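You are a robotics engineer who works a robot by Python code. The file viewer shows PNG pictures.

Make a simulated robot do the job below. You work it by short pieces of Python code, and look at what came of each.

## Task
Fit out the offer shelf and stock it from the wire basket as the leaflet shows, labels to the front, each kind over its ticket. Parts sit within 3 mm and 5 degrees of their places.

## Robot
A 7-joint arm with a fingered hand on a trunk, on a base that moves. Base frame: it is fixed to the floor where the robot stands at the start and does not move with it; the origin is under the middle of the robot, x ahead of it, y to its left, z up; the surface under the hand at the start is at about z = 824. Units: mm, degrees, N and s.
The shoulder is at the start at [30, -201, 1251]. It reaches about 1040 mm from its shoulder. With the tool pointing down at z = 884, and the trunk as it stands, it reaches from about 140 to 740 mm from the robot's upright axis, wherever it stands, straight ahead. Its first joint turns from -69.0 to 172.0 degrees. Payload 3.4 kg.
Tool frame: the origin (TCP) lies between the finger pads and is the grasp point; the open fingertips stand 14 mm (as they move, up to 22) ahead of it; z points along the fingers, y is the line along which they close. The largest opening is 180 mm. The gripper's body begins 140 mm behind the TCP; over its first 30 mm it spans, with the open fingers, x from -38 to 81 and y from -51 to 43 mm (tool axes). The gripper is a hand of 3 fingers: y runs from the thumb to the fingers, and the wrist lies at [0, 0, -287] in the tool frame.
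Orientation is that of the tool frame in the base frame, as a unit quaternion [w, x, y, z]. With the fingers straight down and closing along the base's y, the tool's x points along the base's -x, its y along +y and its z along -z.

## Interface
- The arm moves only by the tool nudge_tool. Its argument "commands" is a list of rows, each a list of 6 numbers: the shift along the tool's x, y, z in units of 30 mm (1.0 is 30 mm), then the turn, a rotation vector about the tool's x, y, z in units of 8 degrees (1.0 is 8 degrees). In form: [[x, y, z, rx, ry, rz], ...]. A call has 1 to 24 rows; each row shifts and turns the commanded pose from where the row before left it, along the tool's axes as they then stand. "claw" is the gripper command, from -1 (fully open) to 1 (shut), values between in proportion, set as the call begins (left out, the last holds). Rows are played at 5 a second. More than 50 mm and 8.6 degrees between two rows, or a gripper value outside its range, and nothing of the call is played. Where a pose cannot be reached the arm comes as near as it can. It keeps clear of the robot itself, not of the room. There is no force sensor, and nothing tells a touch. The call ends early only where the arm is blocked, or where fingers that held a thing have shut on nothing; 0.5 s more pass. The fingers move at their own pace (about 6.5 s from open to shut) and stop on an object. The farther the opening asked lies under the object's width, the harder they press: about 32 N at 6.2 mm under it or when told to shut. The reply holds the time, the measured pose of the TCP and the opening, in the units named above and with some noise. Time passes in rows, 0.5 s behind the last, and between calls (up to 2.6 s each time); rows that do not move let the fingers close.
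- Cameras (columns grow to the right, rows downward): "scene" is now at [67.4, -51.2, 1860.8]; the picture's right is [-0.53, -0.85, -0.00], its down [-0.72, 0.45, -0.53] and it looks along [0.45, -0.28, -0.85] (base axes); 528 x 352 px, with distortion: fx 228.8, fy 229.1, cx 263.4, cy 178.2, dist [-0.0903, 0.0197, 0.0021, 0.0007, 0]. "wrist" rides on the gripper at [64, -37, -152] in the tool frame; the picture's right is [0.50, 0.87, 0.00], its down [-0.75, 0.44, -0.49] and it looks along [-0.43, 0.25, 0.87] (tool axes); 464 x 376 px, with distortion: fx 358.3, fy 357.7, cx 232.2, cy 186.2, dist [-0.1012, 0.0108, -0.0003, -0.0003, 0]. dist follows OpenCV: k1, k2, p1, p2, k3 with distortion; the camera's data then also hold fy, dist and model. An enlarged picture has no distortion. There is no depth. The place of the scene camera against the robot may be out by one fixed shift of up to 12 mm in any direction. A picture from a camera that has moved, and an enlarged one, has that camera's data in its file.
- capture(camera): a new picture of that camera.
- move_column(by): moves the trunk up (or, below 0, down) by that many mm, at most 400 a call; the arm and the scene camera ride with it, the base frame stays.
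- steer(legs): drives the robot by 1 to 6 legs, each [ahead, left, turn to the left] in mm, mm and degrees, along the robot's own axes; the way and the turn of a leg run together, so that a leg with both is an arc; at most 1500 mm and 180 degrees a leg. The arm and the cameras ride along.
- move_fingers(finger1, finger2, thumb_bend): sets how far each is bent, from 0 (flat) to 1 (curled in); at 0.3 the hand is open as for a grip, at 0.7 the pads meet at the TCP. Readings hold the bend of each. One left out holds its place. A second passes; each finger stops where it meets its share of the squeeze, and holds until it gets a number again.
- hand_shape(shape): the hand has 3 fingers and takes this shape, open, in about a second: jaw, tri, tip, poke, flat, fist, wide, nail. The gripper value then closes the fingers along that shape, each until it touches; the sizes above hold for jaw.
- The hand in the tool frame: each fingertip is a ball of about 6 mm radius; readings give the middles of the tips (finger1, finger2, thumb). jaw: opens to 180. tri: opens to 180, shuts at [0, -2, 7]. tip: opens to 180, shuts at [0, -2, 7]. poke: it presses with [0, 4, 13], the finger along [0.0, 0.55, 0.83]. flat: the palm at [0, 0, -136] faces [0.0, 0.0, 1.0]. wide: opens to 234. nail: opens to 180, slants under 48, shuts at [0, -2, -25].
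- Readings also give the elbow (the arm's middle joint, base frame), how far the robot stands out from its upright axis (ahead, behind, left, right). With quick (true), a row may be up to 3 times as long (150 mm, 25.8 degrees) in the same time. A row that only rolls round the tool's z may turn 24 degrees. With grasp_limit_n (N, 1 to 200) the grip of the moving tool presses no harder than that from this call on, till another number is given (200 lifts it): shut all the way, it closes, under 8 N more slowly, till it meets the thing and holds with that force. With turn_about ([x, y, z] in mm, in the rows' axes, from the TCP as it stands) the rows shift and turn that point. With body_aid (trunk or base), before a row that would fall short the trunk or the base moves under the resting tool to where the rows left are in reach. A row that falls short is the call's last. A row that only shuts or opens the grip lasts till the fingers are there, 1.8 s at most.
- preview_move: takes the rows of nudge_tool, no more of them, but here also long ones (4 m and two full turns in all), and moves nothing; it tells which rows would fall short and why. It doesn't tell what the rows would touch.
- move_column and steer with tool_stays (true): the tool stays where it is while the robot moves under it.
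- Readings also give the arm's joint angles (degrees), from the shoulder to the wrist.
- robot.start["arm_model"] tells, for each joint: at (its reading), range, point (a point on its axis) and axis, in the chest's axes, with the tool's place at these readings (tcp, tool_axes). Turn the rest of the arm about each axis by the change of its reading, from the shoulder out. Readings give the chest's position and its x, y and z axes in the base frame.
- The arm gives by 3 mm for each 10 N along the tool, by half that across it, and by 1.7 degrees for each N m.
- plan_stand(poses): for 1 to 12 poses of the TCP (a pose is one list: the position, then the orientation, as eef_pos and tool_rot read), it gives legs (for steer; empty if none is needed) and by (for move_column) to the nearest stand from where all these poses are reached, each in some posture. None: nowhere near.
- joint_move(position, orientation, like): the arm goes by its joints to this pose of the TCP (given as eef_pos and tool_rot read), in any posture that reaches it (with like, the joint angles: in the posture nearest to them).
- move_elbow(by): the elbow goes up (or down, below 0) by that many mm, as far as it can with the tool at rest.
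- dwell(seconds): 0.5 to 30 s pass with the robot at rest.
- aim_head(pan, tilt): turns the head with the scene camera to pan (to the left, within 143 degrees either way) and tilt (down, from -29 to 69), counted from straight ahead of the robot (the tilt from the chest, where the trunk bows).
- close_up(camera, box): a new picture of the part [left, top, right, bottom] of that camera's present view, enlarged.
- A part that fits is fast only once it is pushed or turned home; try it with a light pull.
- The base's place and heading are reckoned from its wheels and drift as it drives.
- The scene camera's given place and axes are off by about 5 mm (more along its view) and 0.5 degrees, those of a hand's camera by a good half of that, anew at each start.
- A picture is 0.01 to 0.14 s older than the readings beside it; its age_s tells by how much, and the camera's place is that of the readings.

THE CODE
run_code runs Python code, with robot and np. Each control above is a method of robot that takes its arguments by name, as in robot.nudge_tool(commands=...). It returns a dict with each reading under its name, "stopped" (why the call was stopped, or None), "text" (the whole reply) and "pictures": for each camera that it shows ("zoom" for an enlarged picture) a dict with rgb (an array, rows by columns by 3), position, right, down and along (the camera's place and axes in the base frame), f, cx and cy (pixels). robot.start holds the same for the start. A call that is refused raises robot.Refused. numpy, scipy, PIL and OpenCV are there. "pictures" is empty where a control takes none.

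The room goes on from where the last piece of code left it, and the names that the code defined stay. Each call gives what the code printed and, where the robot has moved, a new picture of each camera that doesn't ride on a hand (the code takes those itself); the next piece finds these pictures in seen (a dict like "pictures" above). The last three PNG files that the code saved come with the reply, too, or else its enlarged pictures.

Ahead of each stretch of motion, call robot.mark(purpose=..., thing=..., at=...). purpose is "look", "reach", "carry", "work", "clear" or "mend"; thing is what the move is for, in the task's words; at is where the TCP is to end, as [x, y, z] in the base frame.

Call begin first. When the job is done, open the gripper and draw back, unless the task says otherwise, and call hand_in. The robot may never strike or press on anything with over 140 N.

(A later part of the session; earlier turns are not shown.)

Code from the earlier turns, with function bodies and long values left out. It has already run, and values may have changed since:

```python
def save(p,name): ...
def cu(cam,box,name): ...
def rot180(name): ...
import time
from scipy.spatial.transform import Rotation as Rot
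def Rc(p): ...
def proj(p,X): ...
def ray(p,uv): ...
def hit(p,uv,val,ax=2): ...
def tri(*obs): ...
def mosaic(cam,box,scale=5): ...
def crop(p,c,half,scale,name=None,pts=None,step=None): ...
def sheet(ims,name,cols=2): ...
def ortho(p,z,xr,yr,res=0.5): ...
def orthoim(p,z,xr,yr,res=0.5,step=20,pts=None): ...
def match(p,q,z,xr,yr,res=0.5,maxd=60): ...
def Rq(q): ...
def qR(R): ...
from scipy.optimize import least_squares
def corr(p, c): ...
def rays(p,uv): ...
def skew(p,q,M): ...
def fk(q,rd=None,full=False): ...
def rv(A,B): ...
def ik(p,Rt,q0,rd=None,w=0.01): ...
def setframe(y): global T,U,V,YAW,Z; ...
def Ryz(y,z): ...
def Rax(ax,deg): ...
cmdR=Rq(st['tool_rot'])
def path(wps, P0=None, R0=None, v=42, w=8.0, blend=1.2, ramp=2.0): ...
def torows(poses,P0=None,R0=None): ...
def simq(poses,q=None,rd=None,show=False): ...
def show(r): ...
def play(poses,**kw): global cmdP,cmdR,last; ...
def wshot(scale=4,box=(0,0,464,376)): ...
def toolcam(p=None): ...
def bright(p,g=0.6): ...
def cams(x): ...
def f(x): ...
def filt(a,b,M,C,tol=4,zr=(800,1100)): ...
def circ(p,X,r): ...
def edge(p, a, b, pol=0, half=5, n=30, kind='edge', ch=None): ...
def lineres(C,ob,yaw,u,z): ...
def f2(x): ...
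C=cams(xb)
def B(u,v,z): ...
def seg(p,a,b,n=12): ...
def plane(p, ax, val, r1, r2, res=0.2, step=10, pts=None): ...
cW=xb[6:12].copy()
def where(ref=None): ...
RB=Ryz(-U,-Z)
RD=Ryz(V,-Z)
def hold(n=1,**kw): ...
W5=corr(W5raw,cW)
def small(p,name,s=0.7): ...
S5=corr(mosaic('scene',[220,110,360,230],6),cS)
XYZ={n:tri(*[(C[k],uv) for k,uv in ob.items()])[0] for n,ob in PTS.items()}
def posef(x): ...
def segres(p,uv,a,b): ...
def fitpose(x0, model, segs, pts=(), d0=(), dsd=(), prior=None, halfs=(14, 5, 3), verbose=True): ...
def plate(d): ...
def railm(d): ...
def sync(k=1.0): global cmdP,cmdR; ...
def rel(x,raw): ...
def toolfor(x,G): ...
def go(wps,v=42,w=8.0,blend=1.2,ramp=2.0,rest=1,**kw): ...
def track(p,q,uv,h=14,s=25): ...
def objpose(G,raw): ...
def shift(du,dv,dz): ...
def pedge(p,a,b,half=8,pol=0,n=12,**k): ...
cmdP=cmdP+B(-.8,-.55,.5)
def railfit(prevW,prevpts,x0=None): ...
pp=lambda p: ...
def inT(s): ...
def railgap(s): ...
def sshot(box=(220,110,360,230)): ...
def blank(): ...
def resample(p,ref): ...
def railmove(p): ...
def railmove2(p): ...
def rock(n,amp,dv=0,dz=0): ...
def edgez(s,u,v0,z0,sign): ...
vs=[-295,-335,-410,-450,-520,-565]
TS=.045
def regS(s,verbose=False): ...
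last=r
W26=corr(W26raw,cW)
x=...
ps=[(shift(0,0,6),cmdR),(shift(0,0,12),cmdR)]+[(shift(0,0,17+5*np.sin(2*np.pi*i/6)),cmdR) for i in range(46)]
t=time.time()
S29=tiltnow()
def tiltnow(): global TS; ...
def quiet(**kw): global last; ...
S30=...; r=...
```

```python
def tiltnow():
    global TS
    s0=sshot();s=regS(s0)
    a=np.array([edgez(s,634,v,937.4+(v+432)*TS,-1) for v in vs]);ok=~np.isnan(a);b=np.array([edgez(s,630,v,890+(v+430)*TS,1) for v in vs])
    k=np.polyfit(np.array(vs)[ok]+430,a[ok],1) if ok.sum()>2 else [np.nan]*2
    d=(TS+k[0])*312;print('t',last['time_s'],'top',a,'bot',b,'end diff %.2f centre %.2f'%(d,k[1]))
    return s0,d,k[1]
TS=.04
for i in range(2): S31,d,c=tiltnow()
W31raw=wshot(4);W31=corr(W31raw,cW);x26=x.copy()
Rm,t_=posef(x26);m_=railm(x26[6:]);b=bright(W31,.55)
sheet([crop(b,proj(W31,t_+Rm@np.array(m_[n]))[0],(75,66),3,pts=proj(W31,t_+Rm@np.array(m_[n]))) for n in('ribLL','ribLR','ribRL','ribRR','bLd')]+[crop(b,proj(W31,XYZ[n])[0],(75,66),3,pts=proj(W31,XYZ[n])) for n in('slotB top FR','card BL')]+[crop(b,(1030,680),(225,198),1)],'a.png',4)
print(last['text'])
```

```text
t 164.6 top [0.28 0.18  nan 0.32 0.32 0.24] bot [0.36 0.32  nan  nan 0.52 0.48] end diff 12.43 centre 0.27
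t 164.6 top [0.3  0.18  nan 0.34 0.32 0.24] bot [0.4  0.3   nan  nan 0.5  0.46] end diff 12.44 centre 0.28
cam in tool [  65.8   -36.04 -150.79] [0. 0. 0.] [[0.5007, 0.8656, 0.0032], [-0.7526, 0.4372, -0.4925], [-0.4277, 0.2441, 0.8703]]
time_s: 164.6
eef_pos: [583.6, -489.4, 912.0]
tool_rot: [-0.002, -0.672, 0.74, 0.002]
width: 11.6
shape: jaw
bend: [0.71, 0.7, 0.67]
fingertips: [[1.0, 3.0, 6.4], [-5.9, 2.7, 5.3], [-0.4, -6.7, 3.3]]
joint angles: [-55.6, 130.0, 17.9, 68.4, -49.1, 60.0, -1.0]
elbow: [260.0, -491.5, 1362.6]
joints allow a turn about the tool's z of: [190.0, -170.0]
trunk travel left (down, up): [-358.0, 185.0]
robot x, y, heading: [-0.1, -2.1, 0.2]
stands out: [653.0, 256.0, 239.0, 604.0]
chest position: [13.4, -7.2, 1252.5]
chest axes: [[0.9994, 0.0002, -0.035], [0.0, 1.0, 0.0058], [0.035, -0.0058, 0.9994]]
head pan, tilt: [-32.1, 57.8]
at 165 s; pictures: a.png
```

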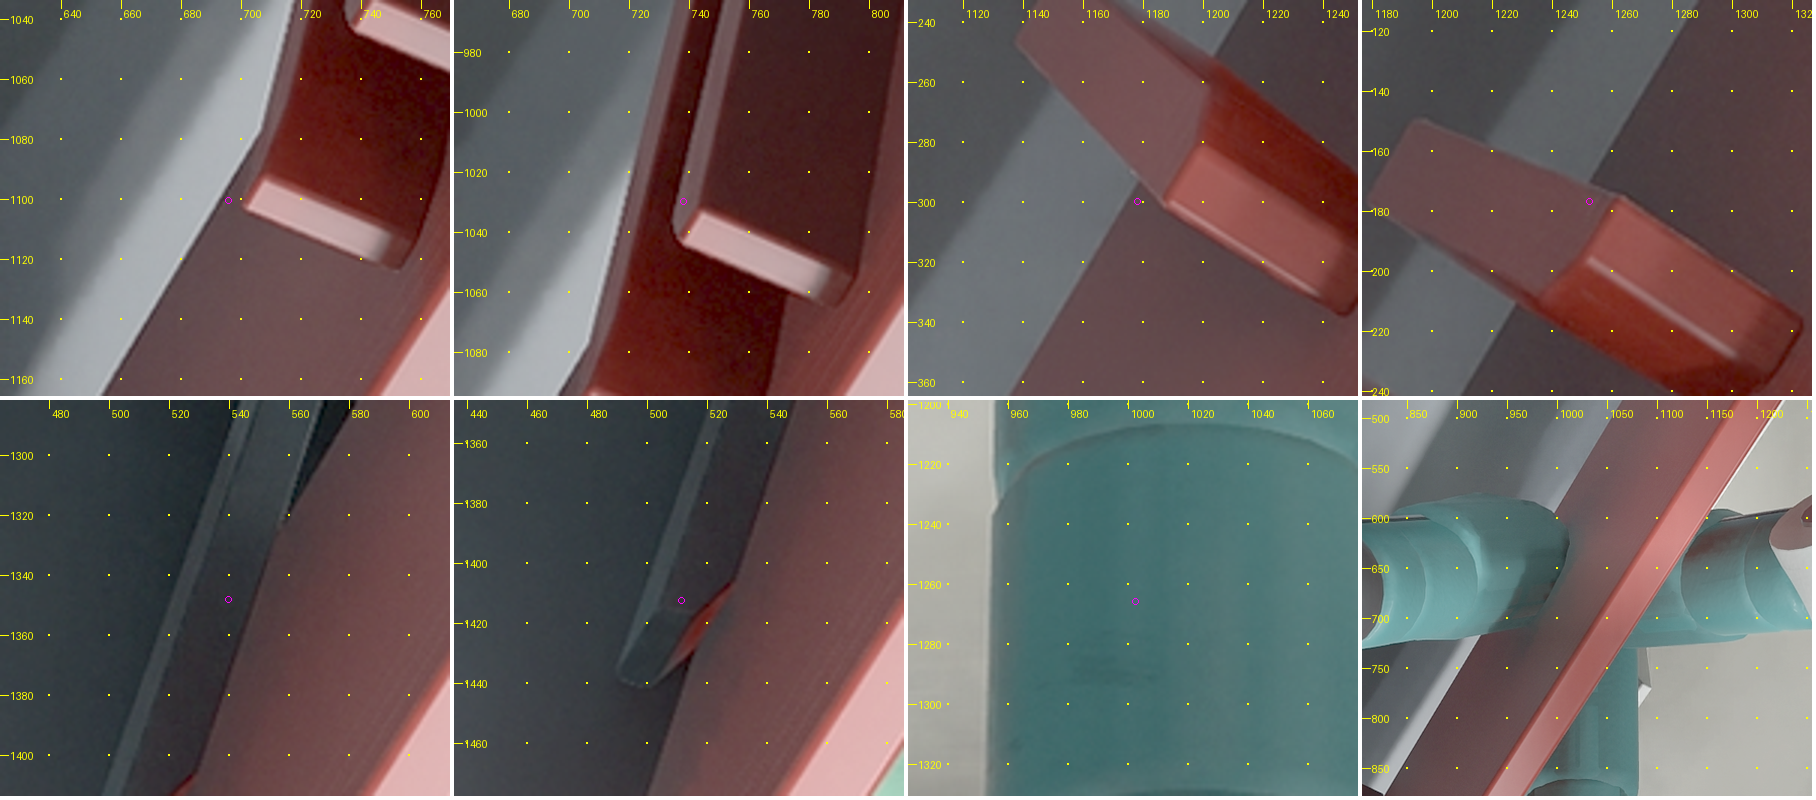

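```python
robot.mark(purpose='mend',thing='red front rail',at=B(631,-316,915).tolist())
r=hold(2,claw=0.68)
r=go([(B(630.8,-431,935),None),(B(630.8,-422,960),None),(B(630.8,-322,962),None),(B(630.8,-318,930),None,14)],v=30,blend=0.7,ramp=1.5,rest=0)
r=hold(1,claw=1);where(RB)
r=go([(shift(0,-1,-19),None)],v=3,ramp=1);where(RB)
S32,d,c=tiltnow();print(railgap(S32))
crop(bright(S32,.7),(380,320),(195,135),2,'a.png')
```

```text
t 166.2 stop None pos [ 583.7 -490.   912.4] err [-0.61  1.93  3.4 ] rot err(tool) [ 0.    0.   -0.15] width 27.5
  bend [0.64, 0.64, 0.64] tips [[17.7, 10.7, 6.7], [-18.0, 9.6, 6.5], [0.4, -20.5, 8.2]] q [-55.4, 129.9, 17.9, 68.4, -49.2, 59.9, -0.9] elbow [261.5, -488.6, 1361.8] base [0.0, -2.1, 0.2] chest [13.4, -7.2, 1252.6]
t 168.4 stop None pos [ 596.8 -378.5  933.3] err [0.98 1.02 3.3 ] rot err(tool) [-0.08 -0.08 -0.15] width 28.5
  bend [0.64, 0.64, 0.64] tips [[17.7, 10.7, 6.7], [-18.0, 9.6, 6.5], [-0.1, -20.7, 8.2]] q [-53.2, 138.1, 20.0, 77.1, -49.3, 58.0, 12.4] elbow [288.2, -450.5, 1395.2] base [0.0, -2.1, 0.2] chest [12.9, -6.6, 1251.0]
t 171.1 stop None pos [ 597.  -379.   932.8] err [1.18 0.52 2.8 ] rot err(tool) [-0.08 -0.08 -0.15] width 3.6
  bend [0.71, 0.7, 0.72] tips [[2.3, 4.0, 6.8], [-4.4, 5.2, 5.2], [0.3, -4.7, 5.9]] q [-53.1, 138.0, 19.9, 77.3, -49.4, 57.9, 12.5] elbow [288.2, -450.5, 1395.2] base [0.0, -2.1, 0.2] chest [14.9, -6.1, 1251.4]
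TCP uvz [ 630.9  -315.93  931.13] minus cmd [0.1  2.07 1.13] rot vs ref [-0.07  0.02 -0.23]
t 172.9 stop None pos [ 595.6 -378.9  915. ] err [-0.12  1.61  4.  ] rot err(tool) [ 0.    0.   -0.15] width 4.1
  bend [0.71, 0.7, 0.72] tips [[2.3, 4.0, 6.8], [-4.4, 5.2, 5.2], [0.3, -4.7, 5.9]] q [-54.9, 138.0, 19.8, 77.1, -49.4, 56.2, 12.4] elbow [295.5, -448.6, 1386.9] base [0.1, -2.1, 0.2] chest [14.2, -6.6, 1252.3]
TCP uvz [ 630.18 -317.8   915.72] minus cmd [-0.62  1.2   4.72] rot vs ref [ 0.11 -0.08 -0.25]
t 172.9 top [nan nan nan nan nan nan] bot [nan nan nan nan nan nan] end diff nan centre nan
[1.28 1.74 1.35 1.58]
at 173 s; pictures: scene, a.png
```

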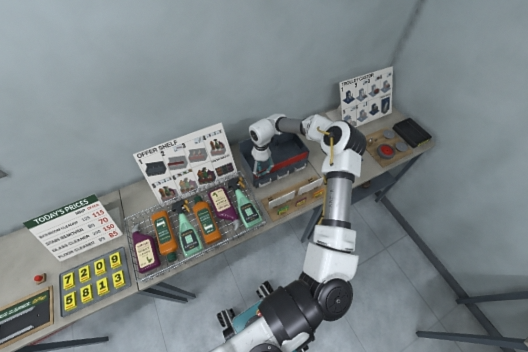

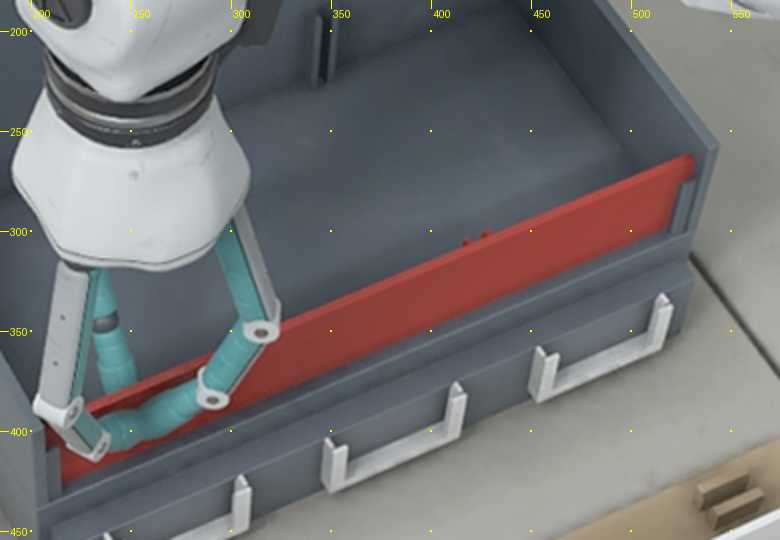

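```python
robot.mark(purpose='work',thing='red front rail',at=B(630.5,-318,916).tolist())
r=go([(shift(0,0,-4),None)],v=2,ramp=1,rest=0);where(RB)
r=go([(shift(0,0,10.3),None)],v=4,ramp=1);where(RB)
S33=sshot();print(railgap(S33))
crop(bright(S33,.7),(380,320),(195,135),1.5,'a.png')
```

```text
t 173.6 stop None pos [ 595.7 -378.7  914.6] err [-0.02  1.81  7.6 ] rot err(tool) [ 0.16 -0.01 -0.15] width 4.2
  bend [0.71, 0.7, 0.72] tips [[2.3, 4.0, 6.8], [-4.3, 6.4, 4.0], [0.3, -4.7, 5.9]] q [-55.0, 138.1, 19.9, 76.9, -49.3, 56.1, 12.3] elbow [292.9, -451.2, 1388.2] base [0.1, -2.1, 0.2] chest [13.7, -5.2, 1250.0]
TCP uvz [ 630.31 -317.61  915.28] minus cmd [-0.49  1.39  8.28] rot vs ref [ 0.17 -0.08 -0.25]
t 174.8 stop None pos [ 596.8 -379.5  920.3] err [1.08 1.01 3.  ] rot err(tool) [ 0.    0.   -0.15] width 4.1
  bend [0.71, 0.7, 0.72] tips [[2.3, 4.0, 6.8], [-4.1, 6.6, 4.8], [0.3, -4.7, 5.9]] q [-54.3, 138.1, 19.7, 77.2, -49.3, 56.6, 12.4] elbow [291.6, -451.1, 1390.5] base [0.0, -2.1, 0.2] chest [13.5, -6.5, 1251.1]
TCP uvz [ 629.3  -317.15  920.69] minus cmd [-1.5   1.85  3.39] rot vs ref [-0.09 -0.03 -0.23]
[5.63 4.46 3.22 2.36]
at 175 s; pictures: scene, a.png
```

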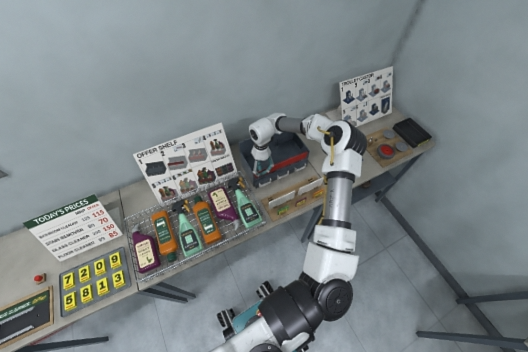

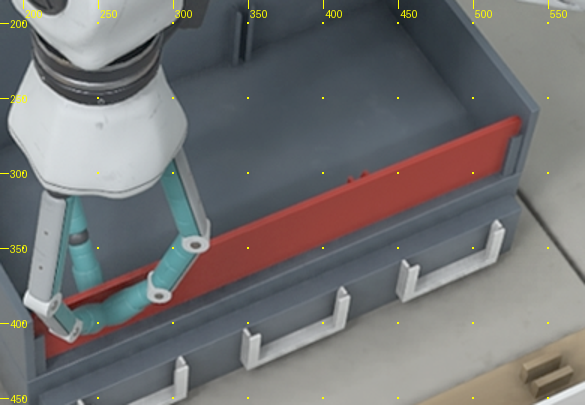

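```python
r=go([(shift(0.3,-0.3,-17.5),None)],v=3,ramp=1,rest=0);where(RB)
S34=sshot();print(railgap(S34))
TS=0
def railz(s0):
    s=regS(s0);print('top',np.array([edgez(s,634,v,926,-1) for v in vs])+926,'bot',np.array([edgez(s,630,v,879,1) for v in vs])+879)
railz(S32);railz(S34)
W34=corr(wshot(5,(130,0,380,250)),cW);small(bright(W34,.6),'a.png',0.7)
```

```text
t 176.5 stop None pos [ 596.9 -379.   914.9] err [ 0.92  1.84 15.1 ] rot err(tool) [ 0.32 -0.02 -0.31] width 5.0
  bend [0.7, 0.7, 0.73] tips [[1.8, 5.8, 7.9], [-4.7, 5.7, 4.2], [0.5, -3.6, 4.4]] q [-55.8, 138.3, 19.9, 76.1, -48.9, 55.8, 11.7] elbow [294.7, -448.1, 1385.8] base [0.0, -2.1, 0.2] chest [9.3, -4.2, 1252.0]
TCP uvz [ 630.4  -316.72  913.13] minus cmd [-0.7   2.58 13.33] rot vs ref [ 0.33 -0.04 -0.19]
[1.59 1.96 1.65 1.7 ]
top [   nan 924.66 925.04 925.2  925.52 925.58] bot [878.9     nan 879.34 879.56 879.82 879.92]
top [925.4  924.86 925.24 925.4  925.66 925.7 ] bot [879.      nan 879.52 879.74 879.98 880.04]
cam in tool [  63.47  -35.41 -150.22] [0. 0. 0.] [[0.4981, 0.8671, 0.0003], [-0.7548, 0.4337, -0.492], [-0.4266, 0.2448, 0.8706]]
at 177 s; pictures: scene, a.png
```

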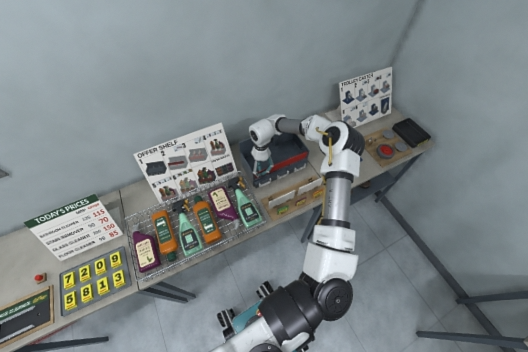

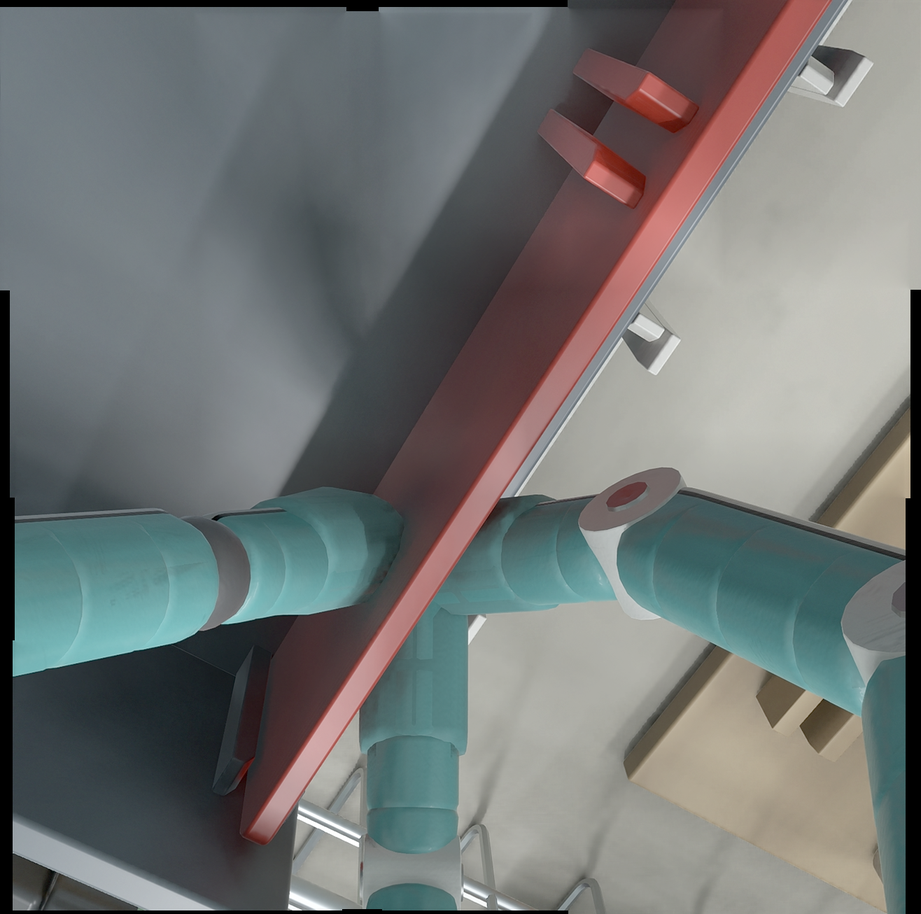

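```python
r=go([(shift(0,0,15.2),None)],v=6,ramp=1);where(RB)
S35=sshot();print(railgap(S35));blank()
```

```text
t 177.7 stop None pos [ 595.8 -378.4  917.8] err [-0.18  2.44  2.8 ] rot err(tool) [ 0.    0.   -0.39] width 4.8
  bend [0.71, 0.7, 0.73] tips [[1.8, 5.8, 7.9], [-4.1, 6.0, 4.5], [0.5, -3.6, 4.4]] q [-54.7, 138.2, 19.6, 77.0, -49.0, 56.3, 12.0] elbow [292.8, -450.0, 1385.5] base [0.1, -2.1, 0.2] chest [13.9, -5.3, 1252.0]
TCP uvz [ 630.89 -316.52  916.13] minus cmd [-0.21  2.78  1.13] rot vs ref [-0.08 -0.15 -0.3 ]
[2.78 2.62 2.18 1.96]
at 178 s; pictures: scene, n.png
```

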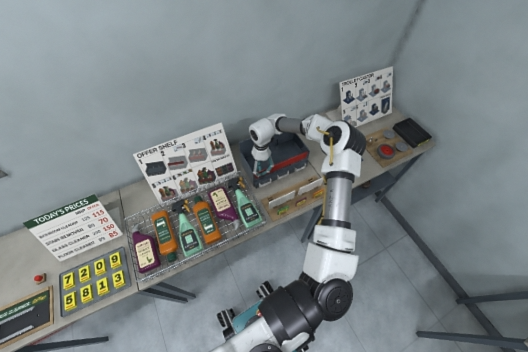

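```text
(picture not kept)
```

```python
S5c=S5;GY=None;BL=[0,0,1]
segsD1=[(C['W0'],'bLt','bRt',.08,.92,BL,1.5),(C['W0'],'fLd','fRd',.35,.65,BL,1.5),(C['W0'],'fLt','fLd',.2,.8,BL,1.5),(C['W0'],'bRt','bRd',.2,.8,BL,1.5),
(C['W2'],'fLt','fRt',.05,.35,BL,1.5),(C['W2'],'fLt','fRt',.7,.92,BL,1.5),(C['W2'],'fRt','fRd',.15,.8,BL,1.5),(C['W2'],'bLt','bLd',.15,.8,BL,1.5),(C['W1'],'fLt','fRt',.05,.25,BL,1.5),(C['W1'],'bLt','bRt',.05,.25,BL,1.5),(C['W1'],'bLt','bRt',.45,.7,BL,1.5),
(W26,'fLt','fRt',.05,.6,BL,2),(W26,'bRt','bRd',.6,.9,BL,2),(S5,'bLt','bRt',.08,.92,BL,3),(S5,'fRt','fRd',.2,.8,BL,3),(S5,'bLt','bLd',.2,.8,BL,3)]
xd1,wd1=fitpose([472.5,-349,902.5,0,0,.15],plate,segsD1,[],[143,4,75],[5,.1,3],prior=[5,5,5,.3,2,1],halfs=(12,6,3))
dD=xd1[6:]
segsD2=[(C['W0'],'bLt','bRt',.06,.3,BL,1.5),(C['W0'],'bLt','bLd',.2,.8,BL,1.5),(C['W2'],'fLt','fRt',.3,.65,BL,1.5),(C['W1'],'fLt','fRt',.05,.2,BL,1.5),(S5,'bLt','bRt',.08,.92,BL,3),(S5,'fRt','fRd',.2,.8,BL,3),(S5,'bLt','bLd',.2,.8,BL,3),(S5,'fLd','fRd',.35,.65,BL,3)]
xd2,wd2=fitpose([472.8,-512,902.5,0,0,.15],plate,segsD2,[],dD,[.1,.1,.1],prior=[5,5,.5,.3,2,1],halfs=(12,6,3))
print('right back slot',[hit(inT(S5),q,771,0) for q in((342,192),(351.5,188.5),(338,229),(233.5,234),(245,230))])
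print('right back slot S2',[hit(inT(C['S2']),q,771,0) for q in((340.5,193),(351.5,188),(234,234.5),(245,230))])
print('back wall',hit(W5,(160.5,250.5),877.8)@T,hit(C['W0'],(307,962),877.8)@T,hit(C['W0'],(317,967),877.8)@T)
sheet([crop(bright(C['S2'],.6),(345,205),(25,30),12),crop(bright(C['S2'],.6),(239,247),(25,30),12),crop(S5,(460,520),(200,120),3,pts=proj(S5,list(wd1.values())+list(wd2.values())))],'a.png',2)
```

```text
pose [ 473.42 -348.17  901.14   -0.07   -0.22    0.28] dims [142.54   3.51  76.86] sd [0.05 0.14 0.17 0.15 0.18 0.06]
   [('bLt-bRt', 12, [-0.4, 1.0]), ('fLd-fRd', 12, [-0.0, 0.3]), ('fLt-fLd', 12, [-0.2, 0.1]), ('bRt-bRd', 9, [-2.9, -2.7]), ('fLt-fRt', 12, [0.2, 0.0]), ('fLt-fRt', 11, [0.0, -0.2]), ('fRt-fRd', 12, [-1.0, -2.3]), ('bLt-bLd', 12, [-0.0, 0.5]), ('fLt-fRt', 12, [0.2, 0.5]), ('bLt-bRt', 12, [-1.1, -0.3]), ('bLt-bRt', 12, [0.0, 0.4]), ('fLt-fRt', 12, [0.1, -0.0]), ('bRt-bRd', 8, [0.8, 0.1]), ('bLt-bRt', 12, [-0.6, 0.1]), ('fRt-fRd', 12, [0.5, 0.6]), ('bLt-bLd', 12, [0.2, 0.3])] []
pose [ 474.04 -514.08  900.77   -0.1    -0.38    0.6 ] dims [142.54   3.54  76.86] sd [0.14 0.42 0.39 0.28 0.51 0.18]
   [('bLt-bRt', 12, [-0.6, 0.4]), ('bLt-bLd', 12, [0.2, -0.2]), ('fLt-fRt', 12, [-1.1, 0.4]), ('fLt-fRt', 10, [0.2, 0.9]), ('bLt-bRt', 12, [-0.7, 0.5]), ('fRt-fRd', 12, [-0.5, -0.7]), ('bLt-bLd', 12, [0.0, 0.0]), ('fLd-fRd', 11, [-0.3, -0.3])] []
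right back slot [array([ 771.  , -477.74,  930.5 ]), array([ 771.  , -487.37,  930.28]), array([ 771.  , -476.51,  880.72]), array([ 771.  , -370.47,  930.3 ]), array([ 771.  , -381.62,  929.72])]
right back slot S2 [array([ 771.  , -477.32,  929.75]), array([ 771.  , -488.41,  930.78]), array([ 771.  , -371.83,  929.23]), array([ 771.  , -382.53,  929.57])]
back wall [ 777.7  -384.02  877.8 ] [ 778.58 -379.87  877.8 ] [ 778.59 -375.99  877.8 ]
at 178 s; pictures: none, as the robot has not moved
```

```python
r=go([(shift(0,0,-4),None)],v=3,ramp=1,rest=0)
robot.mark(purpose='clear',thing='red front rail',at=B(630,-320,960).tolist())
r=hold(1,claw=0.68)
cmdP=cmdP+B(0,1.5,1.5);cmdR=cmdR@Rax([0,0,1],-0.22)
Rg=Rax(Z,0.2)@RB
robot.mark(purpose='reach',thing='first divider',at=B(475.3,-348.2,879).tolist())
r=go([(B(630,-318,965),None),(B(480,-347,955),Rg),(B(471.5,-348.2,918),Rg),(B(471.5,-348.2,890),Rg,16),(B(474.8,-348.2,879),Rg,8)],v=35,blend=0.8,ramp=1.5)
where(Rg)
W36raw=wshot(4);W36=corr(W36raw,cW);S36=sshot();print(railgap(S36))
sheet([plane(W36,2,901.5,(450,500),(-430,-260),0.15),crop(W36,(1000,800),(700,800),0.5)],'a.png',1)
```

```text
t 178.6 stop None pos [ 596.9 -379.8  916. ] err [0.92 1.04 5.  ] rot err(tool) [ 0.    0.   -0.31] width 4.8
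  bend [0.71, 0.7, 0.73] tips [[1.8, 5.8, 7.9], [-3.4, 6.7, 4.4], [0.5, -3.6, 4.4]] q [-54.9, 138.3, 19.5, 77.0, -49.1, 56.0, 12.2] elbow [293.2, -449.9, 1389.9] base [0.1, -2.1, 0.2] chest [13.7, -5.5, 1252.1]
t 180.8 stop None pos [ 597.2 -379.1  912.3] err [1.22 1.74 1.3 ] rot err(tool) [ 0.    0.   -0.31] width 29.8
  bend [0.64, 0.64, 0.63] tips [[17.3, 9.6, 7.4], [-18.3, 10.5, 7.0], [-0.3, -20.6, 7.0]] q [-55.2, 138.3, 19.6, 76.8, -49.0, 55.9, 12.0] elbow [291.8, -451.8, 1385.3] base [0.0, -2.1, 0.2] chest [13.2, -5.6, 1251.2]
t 183.6 stop None pos [ 436.7 -394.4  879.7] err [-0.88 -0.44  0.7 ] rot err(tool) [-0.16  0.01 -0.11] width 29.9
  bend [0.64, 0.64, 0.63] tips [[17.3, 9.6, 7.4], [-18.3, 10.5, 7.0], [-0.3, -21.1, 6.7]] q [-37.6, 124.7, 4.7, 105.0, -68.6, 47.6, 26.3] elbow [195.4, -517.4, 1403.1] base [0.0, -2.1, 0.2] chest [12.8, -7.2, 1251.0]
TCP uvz [ 474.44 -347.27  878.26] minus cmd [-0.36  0.93 -0.74] rot vs ref [-0.1   0.    0.02]
cam in tool [  62.64  -37.17 -150.6 ] [0. 0. 0.] [[0.498, 0.8672, 0.0009], [-0.7551, 0.4342, -0.4913], [-0.4264, 0.2439, 0.871]]
[ 1.58  1.29 25.88  9.36]
at 184 s; pictures: scene, a.png
```

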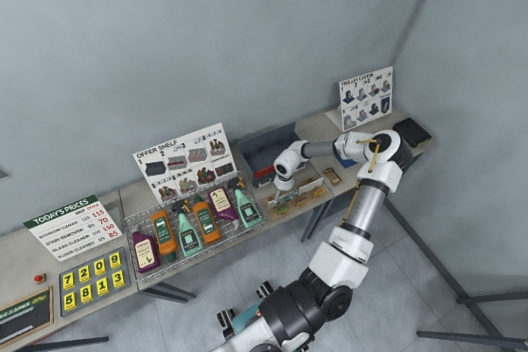

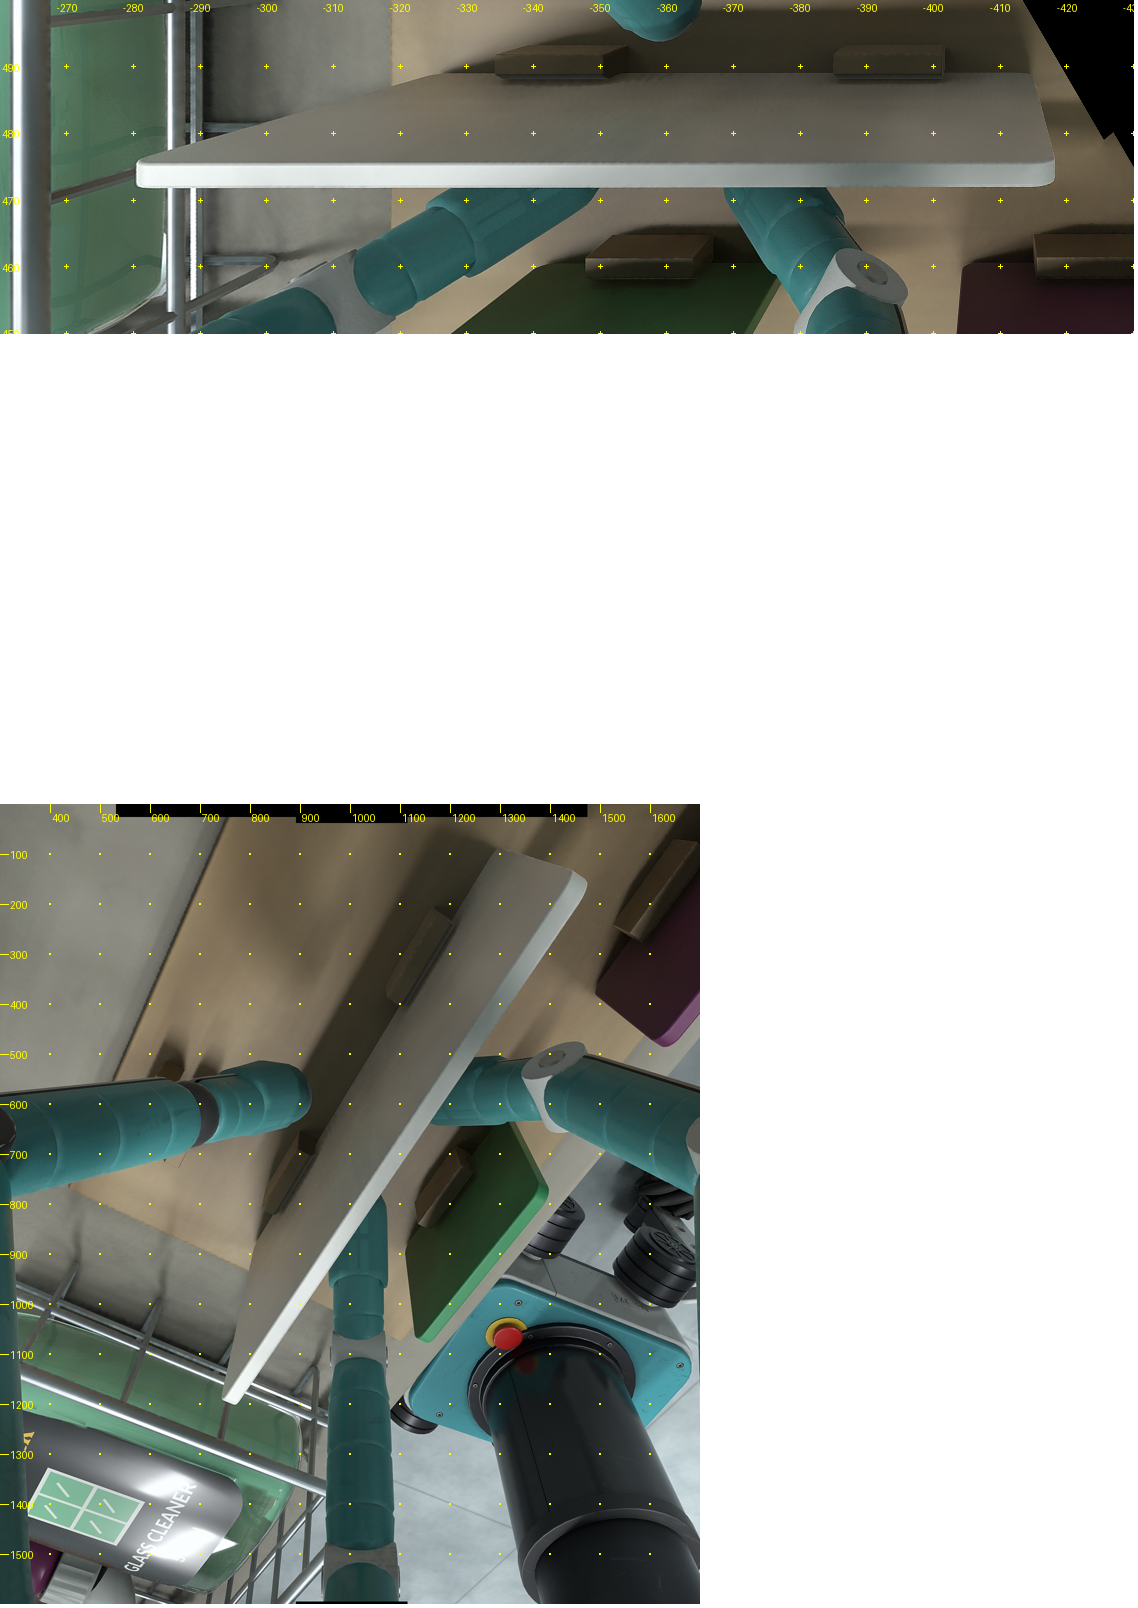

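```python
def fing(f1=None,f2=None,th=None):
    global last
    kw={k:float(v) for k,v in(('finger1',f1),('finger2',f2),('thumb_bend',th)) if v is not None}
    last=robot.move_fingers(**kw);show(last);return last
r=fing(.655,.655,.76);print(r['text']);where(Rg)
W37raw=wshot(4);W37=corr(W37raw,cW)
def dsegs(p): return [(p,'fLt','fRt',.05,.4,BL,1.5),(p,'fLt','fRt',.78,.95,BL,1.5),(p,'bLt','bLd',.1,.45,BL,1.5),(p,'bLt','bLd',.55,.9,BL,1.5),(p,'bRt','bRd',.1,.9,BL,1.5),(p,'bLd','bRd',.52,.62,BL,1.5),(p,'bLd','bRd',.87,.96,BL,1.5)]
xd,wd=fitpose(xd1[:6],plate,dsegs(W36)+[s for s in segsD1],[],[142.4,4,75],[2,.1,2],prior=[5,5,5,.3,2,1],halfs=(12,6,3))
xd,wd=fitpose(xd1[:6],plate,dsegs(W36),[],[142.4,4,74],[.01,.1,2],prior=[5,5,5,.3,2,1],halfs=(12,6,3))
xd,wd=fitpose(xd[:6],plate,dsegs(W37),[],xd[6:],[.01,.01,.01],prior=[5,5,5,1,2,1],halfs=(12,6,3))
crop(W37,(1080,650),(450,620),0.7,'a.png',pts=proj(W37,list(wd.values())))
```

```text
t 185.0 stop None pos [ 436.4 -394.3  879.7] err [-1.18 -0.34  0.7 ] rot err(tool) [-0.16  0.01 -0.11] width 4.1
  bend [0.64, 0.64, 0.74] tips [[16.3, 12.1, 8.3], [-16.2, 12.2, 8.5], [0.1, 1.8, 4.2]] q [-37.6, 124.7, 4.7, 105.0, -68.5, 47.7, 26.2] elbow [195.4, -517.4, 1403.1] base [0.1, -2.1, 0.2] chest [12.8, -7.2, 1251.1]
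time_s: 185.0
eef_pos: [436.4, -394.3, 879.7]
tool_rot: [-0.001, -0.673, 0.74, 0.001]
width: 4.1
shape: fingers
bend: [0.64, 0.64, 0.74]
fingertips: [[16.3, 12.1, 8.3], [-16.2, 12.2, 8.5], [0.1, 1.8, 4.2]]
joint angles: [-37.6, 124.7, 4.7, 105.0, -68.5, 47.7, 26.2]
elbow: [195.4, -517.4, 1403.1]
trunk travel left (down, up): [-358.0, 185.0]
robot x, y, heading: [0.1, -2.1, 0.2]
stands out: [519.0, 256.0, 239.0, 605.0]
chest position: [12.8, -7.2, 1251.1]
chest axes: [[0.9994, 0.0002, -0.0347], [0.0, 1.0, 0.0056], [0.0347, -0.0056, 0.9994]]
head pan, tilt: [-32.1, 57.8]
TCP uvz [ 473.73 -347.05  878.82] minus cmd [-1.07  1.15 -0.18] rot vs ref [-0.12 -0.04 -0.02]
cam in tool [  62.57  -36.86 -151.1 ] [0. 0. 0.] [[0.4987, 0.8668, 0.001], [-0.7544, 0.4345, -0.492], [-0.4269, 0.2444, 0.8706]]
pose [ 473.42 -347.79  900.75    0.18   -0.02    0.1 ] dims [141.5    3.65  75.12] sd [0.04 0.11 0.19 0.11 0.06 0.04]
   [('fLt-fRt', 12, [-1.5, -1.2]), ('fLt-fRt', 12, [-0.7, -0.4]), ('bLt-bLd', 11, [-0.6, -0.2]), ('bLt-bLd', 12, [-1.1, 0.3]), ('bRt-bRd', 11, [-0.5, 0.3]), ('bLd-bRd', 12, [-0.3, -0.2]), ('bLd-bRd', 12, [0.2, 0.2]), ('bLt-bRt', 12, [0.2, 0.2]), ('fLd-fRd', 12, [0.1, -0.2]), ('fLt-fLd', 12, [0.1, -0.4]), ('bRt-bRd', 7, [1.8, 2.0]), ('fLt-fRt', 12, [0.9, 0.4]), ('fLt-fRt', 11, [0.2, -0.2]), ('fRt-fRd', 10, [1.8, 0.2]), ('bLt-bLd', 12, [0.8, 1.0]), ('fLt-fRt', 12, [0.6, 0.7]), ('bLt-bRt', 12, [-0.1, 0.5]), ('bLt-bRt', 12, [0.3, 0.4]), ('fLt-fRt', 12, [1.2, 1.4]), ('bRt-bRd', 12, [0.3, 0.5]), ('bLt-bRt', 12, [-0.3, -0.4]), ('fRt-fRd', 12, [-0.1, -0.1]), ('bLt-bLd', 12, [0.0, 0.1])] []
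pose [ 473.01 -347.31  898.55    0.02   -0.02    0.07] dims [142.4    4.    74.36] sd [0.13 0.12 0.5  0.17 0.14 0.06]
   [('fLt-fRt', 12, [-0.0, -0.0]), ('fLt-fRt', 12, [-0.2, 0.0]), ('bLt-bLd', 12, [0.1, 0.4]), ('bLt-bLd', 12, [-0.5, 0.3]), ('bRt-bRd', 10, [0.3, -0.2]), ('bLd-bRd', 12, [-0.0, -0.0]), ('bLd-bRd', 12, [-0.0, -0.0])] []
pose [ 471.08 -347.24  892.66    0.25   -0.21    0.  ] dims [142.4    4.    74.36] sd [0.17 0.18 0.6  0.24 0.08 0.09]
   [('fLt-fRt', 5, [0.3, -1.3]), ('fLt-fRt', 7, [0.3, 0.7]), ('bLt-bLd', 5, [0.6, -2.4]), ('bRt-bRd', 4, [0.3, -0.0]), ('bLd-bRd', 12, [0.0, 0.2]), ('bLd-bRd', 12, [-0.1, -0.2])] []
at 185 s; pictures: scene, a.png
```

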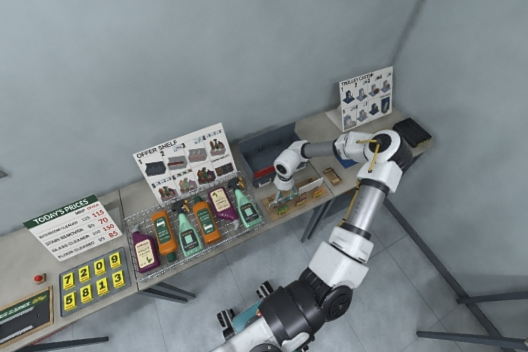

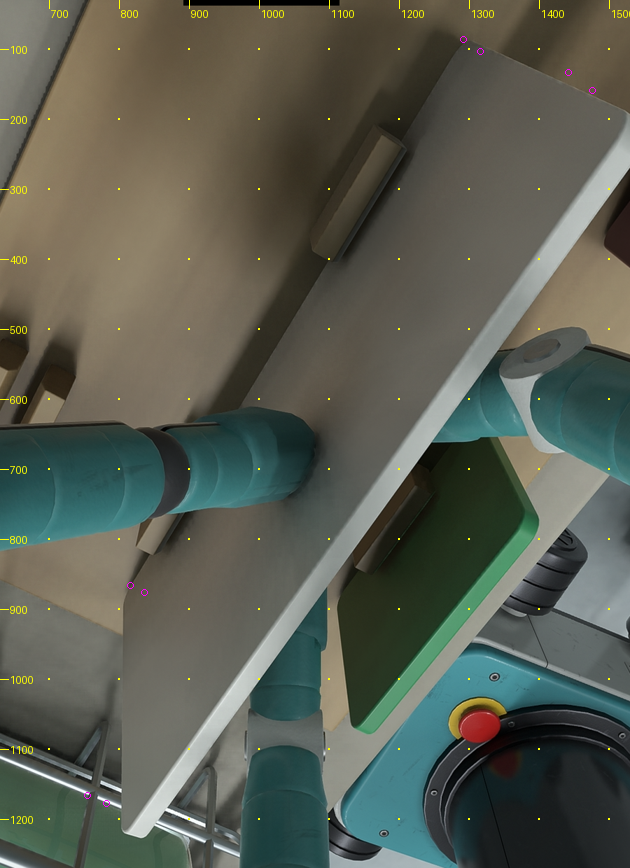

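```python
r=fing(th=.72);where(Rg)
W38raw=wshot(4);W38=corr(W38raw,cW)
crop(W38,(1080,650),(450,620),0.7,'a.png')
```

```text
t 185.9 stop None pos [ 436.9 -394.3  879.7] err [-0.68 -0.34  0.7 ] rot err(tool) [ 0.    0.   -0.11] width 5.1
  bend [0.66, 0.66, 0.7] tips [[15.0, 4.5, 7.1], [-15.6, 4.1, 6.7], [0.1, -8.3, 7.1]] q [-37.5, 124.7, 4.7, 105.0, -68.6, 47.6, 26.3] elbow [194.7, -518.8, 1402.5] base [-0.1, -2.1, 0.2] chest [12.8, -7.2, 1251.1]
TCP uvz [ 473.6  -347.42  880.2 ] minus cmd [-1.2   0.78  1.2 ] rot vs ref [ 0.02 -0.1   0.02]
cam in tool [  63.15  -36.24 -152.4 ] [0. 0. 0.] [[0.498, 0.8672, 0.0012], [-0.7543, 0.4338, -0.4928], [-0.4279, 0.2445, 0.8702]]
at 186 s; pictures: scene, a.png
```

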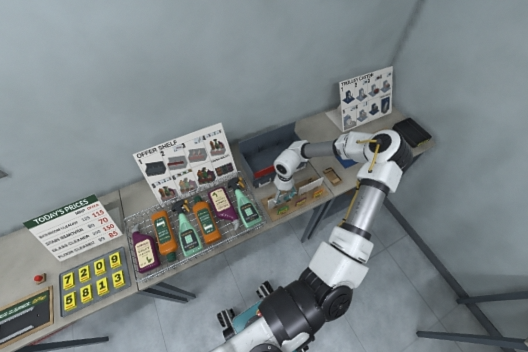

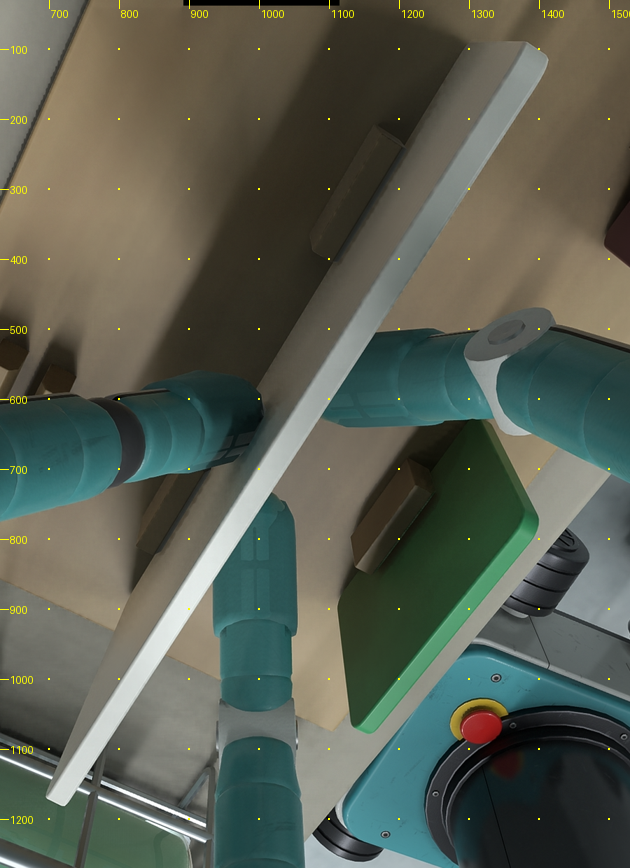

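```python
robot.mark(purpose='carry',thing='first divider',at=B(706,-376,932).tolist())
c=cmdP@T
r=go([(B(c[0]-1,c[1],905),None,15),(B(c[0],c[1],965),None),(B(650,-376,1000),RD),(B(694,-376,990),RD,20)],v=35,blend=1.0)
where(RD)
W39raw=wshot(4);W39=corr(W39raw,cW);S39=sshot()
small(bright(W39,.8),'a.png',0.55);crop(bright(S39,.8),(340,280),(240,200),1.6,'b.png')
```

```text
t 190.1 stop None pos [ 653.8 -443.5  989.4] err [ 0.9   0.05 -0.6 ] rot err(tool) [ 0.01  0.11 -0.01] width 5.0
  bend [0.66, 0.66, 0.7] tips [[14.5, 6.3, 6.8], [-15.6, 4.1, 6.7], [0.3, -8.6, 6.1]] q [-54.8, 143.2, 13.5, 57.9, -34.4, 66.7, 85.9] elbow [305.4, -423.1, 1398.9] base [0.0, -2.1, 0.2] chest [13.7, -6.1, 1250.4]
TCP uvz [ 693.84 -375.95  989.5 ] minus cmd [-0.16  0.05 -0.5 ] rot vs ref [ 0.16 -0.   -0.01]
cam in tool [  65.37  -36.7  -152.07] [0. 0. 0.] [[0.5, 0.866, 0.0033], [-0.7531, 0.4367, -0.492], [-0.4276, 0.2435, 0.8705]]
at 190 s; pictures: scene, a.png, b.png
```

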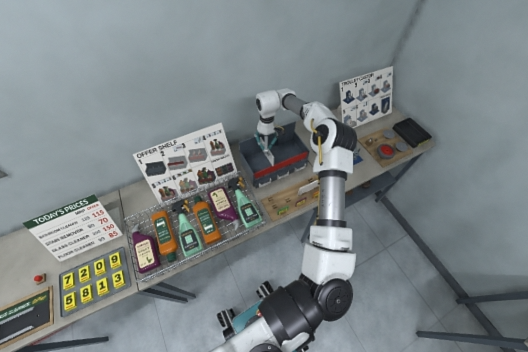

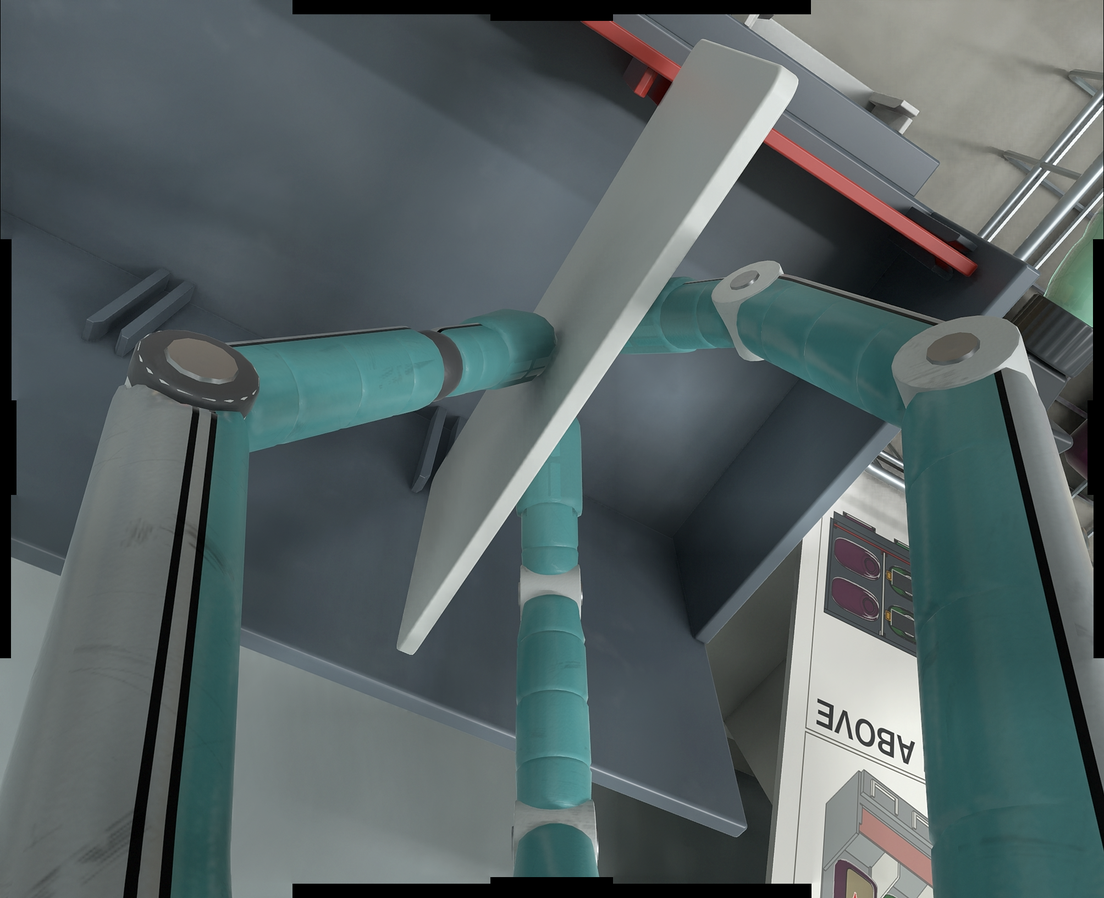

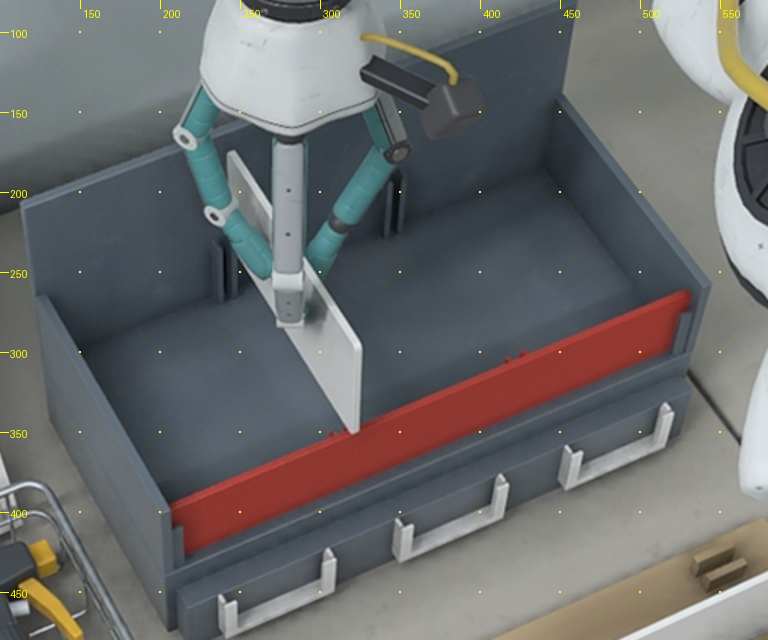

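```python
R0=np.eye(3)
def posef(x): return T@Rot.from_rotvec(np.radians(x[3:6])).as_matrix()@R0,T@x[:3]
def objpose(G,raw):
    p,r=toolcam(raw);return np.r_[(p+r@G[1])@T,rv(T,r@G[0]@R0.T)]
def rough(x0,model,d,pts):
    m=model(d)
    def f(x):
        Rm,t=posef(x);return np.concatenate([proj(p,t+Rm@np.array(m[n]))[0]-uv for p,n,uv in pts])
    return least_squares(f,x0).x
R0=Rax(Z,-90);dD=[142.2,3.9,75]
x=rough([694,-377,1010,0,0,0],plate,dD,[(W39,'bRd',(1267,67)),(W39,'bRt',(1424,110)),(W39,'fRt',(1460,130)),(W39,'bLt',(718,1186)),(W39,'fLt',(749,1199)),(W39,'bLd',(784,873))]);print(x)
def dsegs(p): return [(p,'fLt','fRt',.05,.4,BL,1.5),(p,'fLt','fRt',.6,.95,BL,1.5),(p,'bLt','bLd',.1,.45,BL,1.5),(p,'bLt','bLd',.55,.9,BL,1.5),(p,'bRt','bRd',.1,.9,BL,1.5),(p,'bLd','bRd',.55,.95,BL,1.5),(p,'bLd','bRd',.04,.15,BL,1.5)]
def dsegS(s): return [(s,'bLt','bRt',.65,.95,BL,2),(s,'bLt','bRt',.04,.2,BL,2),(s,'bRt','bRd',.15,.85,BL,2),(s,'fLd','fRd',.65,.92,BL,2),(s,'fLt','fLd',.15,.7,BL,2)]
S39r=regS(resample(S39,S5),True)
for sg in(dsegs(W39),dsegs(W39)+dsegS(S39r)):
    xd,wd=fitpose(x,plate,sg,[],dD,[.05,.05,.3],prior=[5,5,5,3,3,3],halfs=(10,5,3))
    print({k:(wd[k]@T).round(1).tolist() for k in wd if k[0]=='b'})
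b=bright(W39,.5)
sheet([crop(b,proj(W39,B(*q))[0],(56,50),4,pts=proj(W39,B(*q))) for q in((771,-383.6,927.2),(771,-383.8,877.8),(771,-489.6,927.2),(771,-477.6,927.2),(641,-383.6,919),(634,-275,924.3),(778,-273.1,937.8),(771,-489.6,877.8))],'a.png',4)
```

```text
[ 693.05 -377.36 1009.33   -1.22   -0.73   -0.29]
   reg 0.04 bench vs shelf [-1.    0.03]
pose [ 693.85 -377.2  1010.15   -1.19    0.11   -0.41] dims [142.2   3.9  75. ] sd [0.12 0.09 0.35 0.07 0.15 0.05]
   [('fLt-fRt', 12, [0.0, 0.0]), ('fLt-fRt', 12, [-0.0, -0.0]), ('bLt-bLd', 12, [-0.0, -0.0]), ('bLt-bLd', 12, [-0.0, -0.0]), ('bRt-bRd', 12, [-0.0, -0.0]), ('bLd-bRd', 12, [-0.0, -0.0]), ('bLd-bRd', 12, [0.0, 0.0])] []
{'bLt': [764.9, -379.7, 1010.1], 'bLd': [764.8, -381.2, 935.1], 'bRt': [622.7, -378.6, 1010.3], 'bRd': [622.6, -380.2, 935.3]}
pose [ 693.79 -377.12 1009.84   -1.22    0.03   -0.45] dims [142.21   3.91  74.99] sd [0.11 0.08 0.29 0.07 0.14 0.05]
   [('fLt-fRt', 12, [0.3, 0.1]), ('fLt-fRt', 12, [0.0, -0.2]), ('bLt-bLd', 12, [-0.4, 0.0]), ('bLt-bLd', 12, [-0.2, -0.0]), ('bRt-bRd', 12, [-0.2, 0.4]), ('bLd-bRd', 12, [-0.0, -0.2]), ('bLd-bRd', 12, [0.0, 0.3]), ('bLt-bRt', 12, [0.2, 0.2]), ('bLt-bRt', 12, [0.5, 0.5]), ('bRt-bRd', 12, [1.2, 1.0]), ('fLd-fRd', 12, [0.2, -0.0]), ('fLt-fLd', 11, [1.0, -0.7])] []
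{'bLt': [764.9, -379.6, 1009.9], 'bLd': [764.8, -381.2, 934.9], 'bRt': [622.7, -378.5, 1009.9], 'bRd': [622.6, -380.1, 934.9]}
at 190 s; pictures: a.png
```

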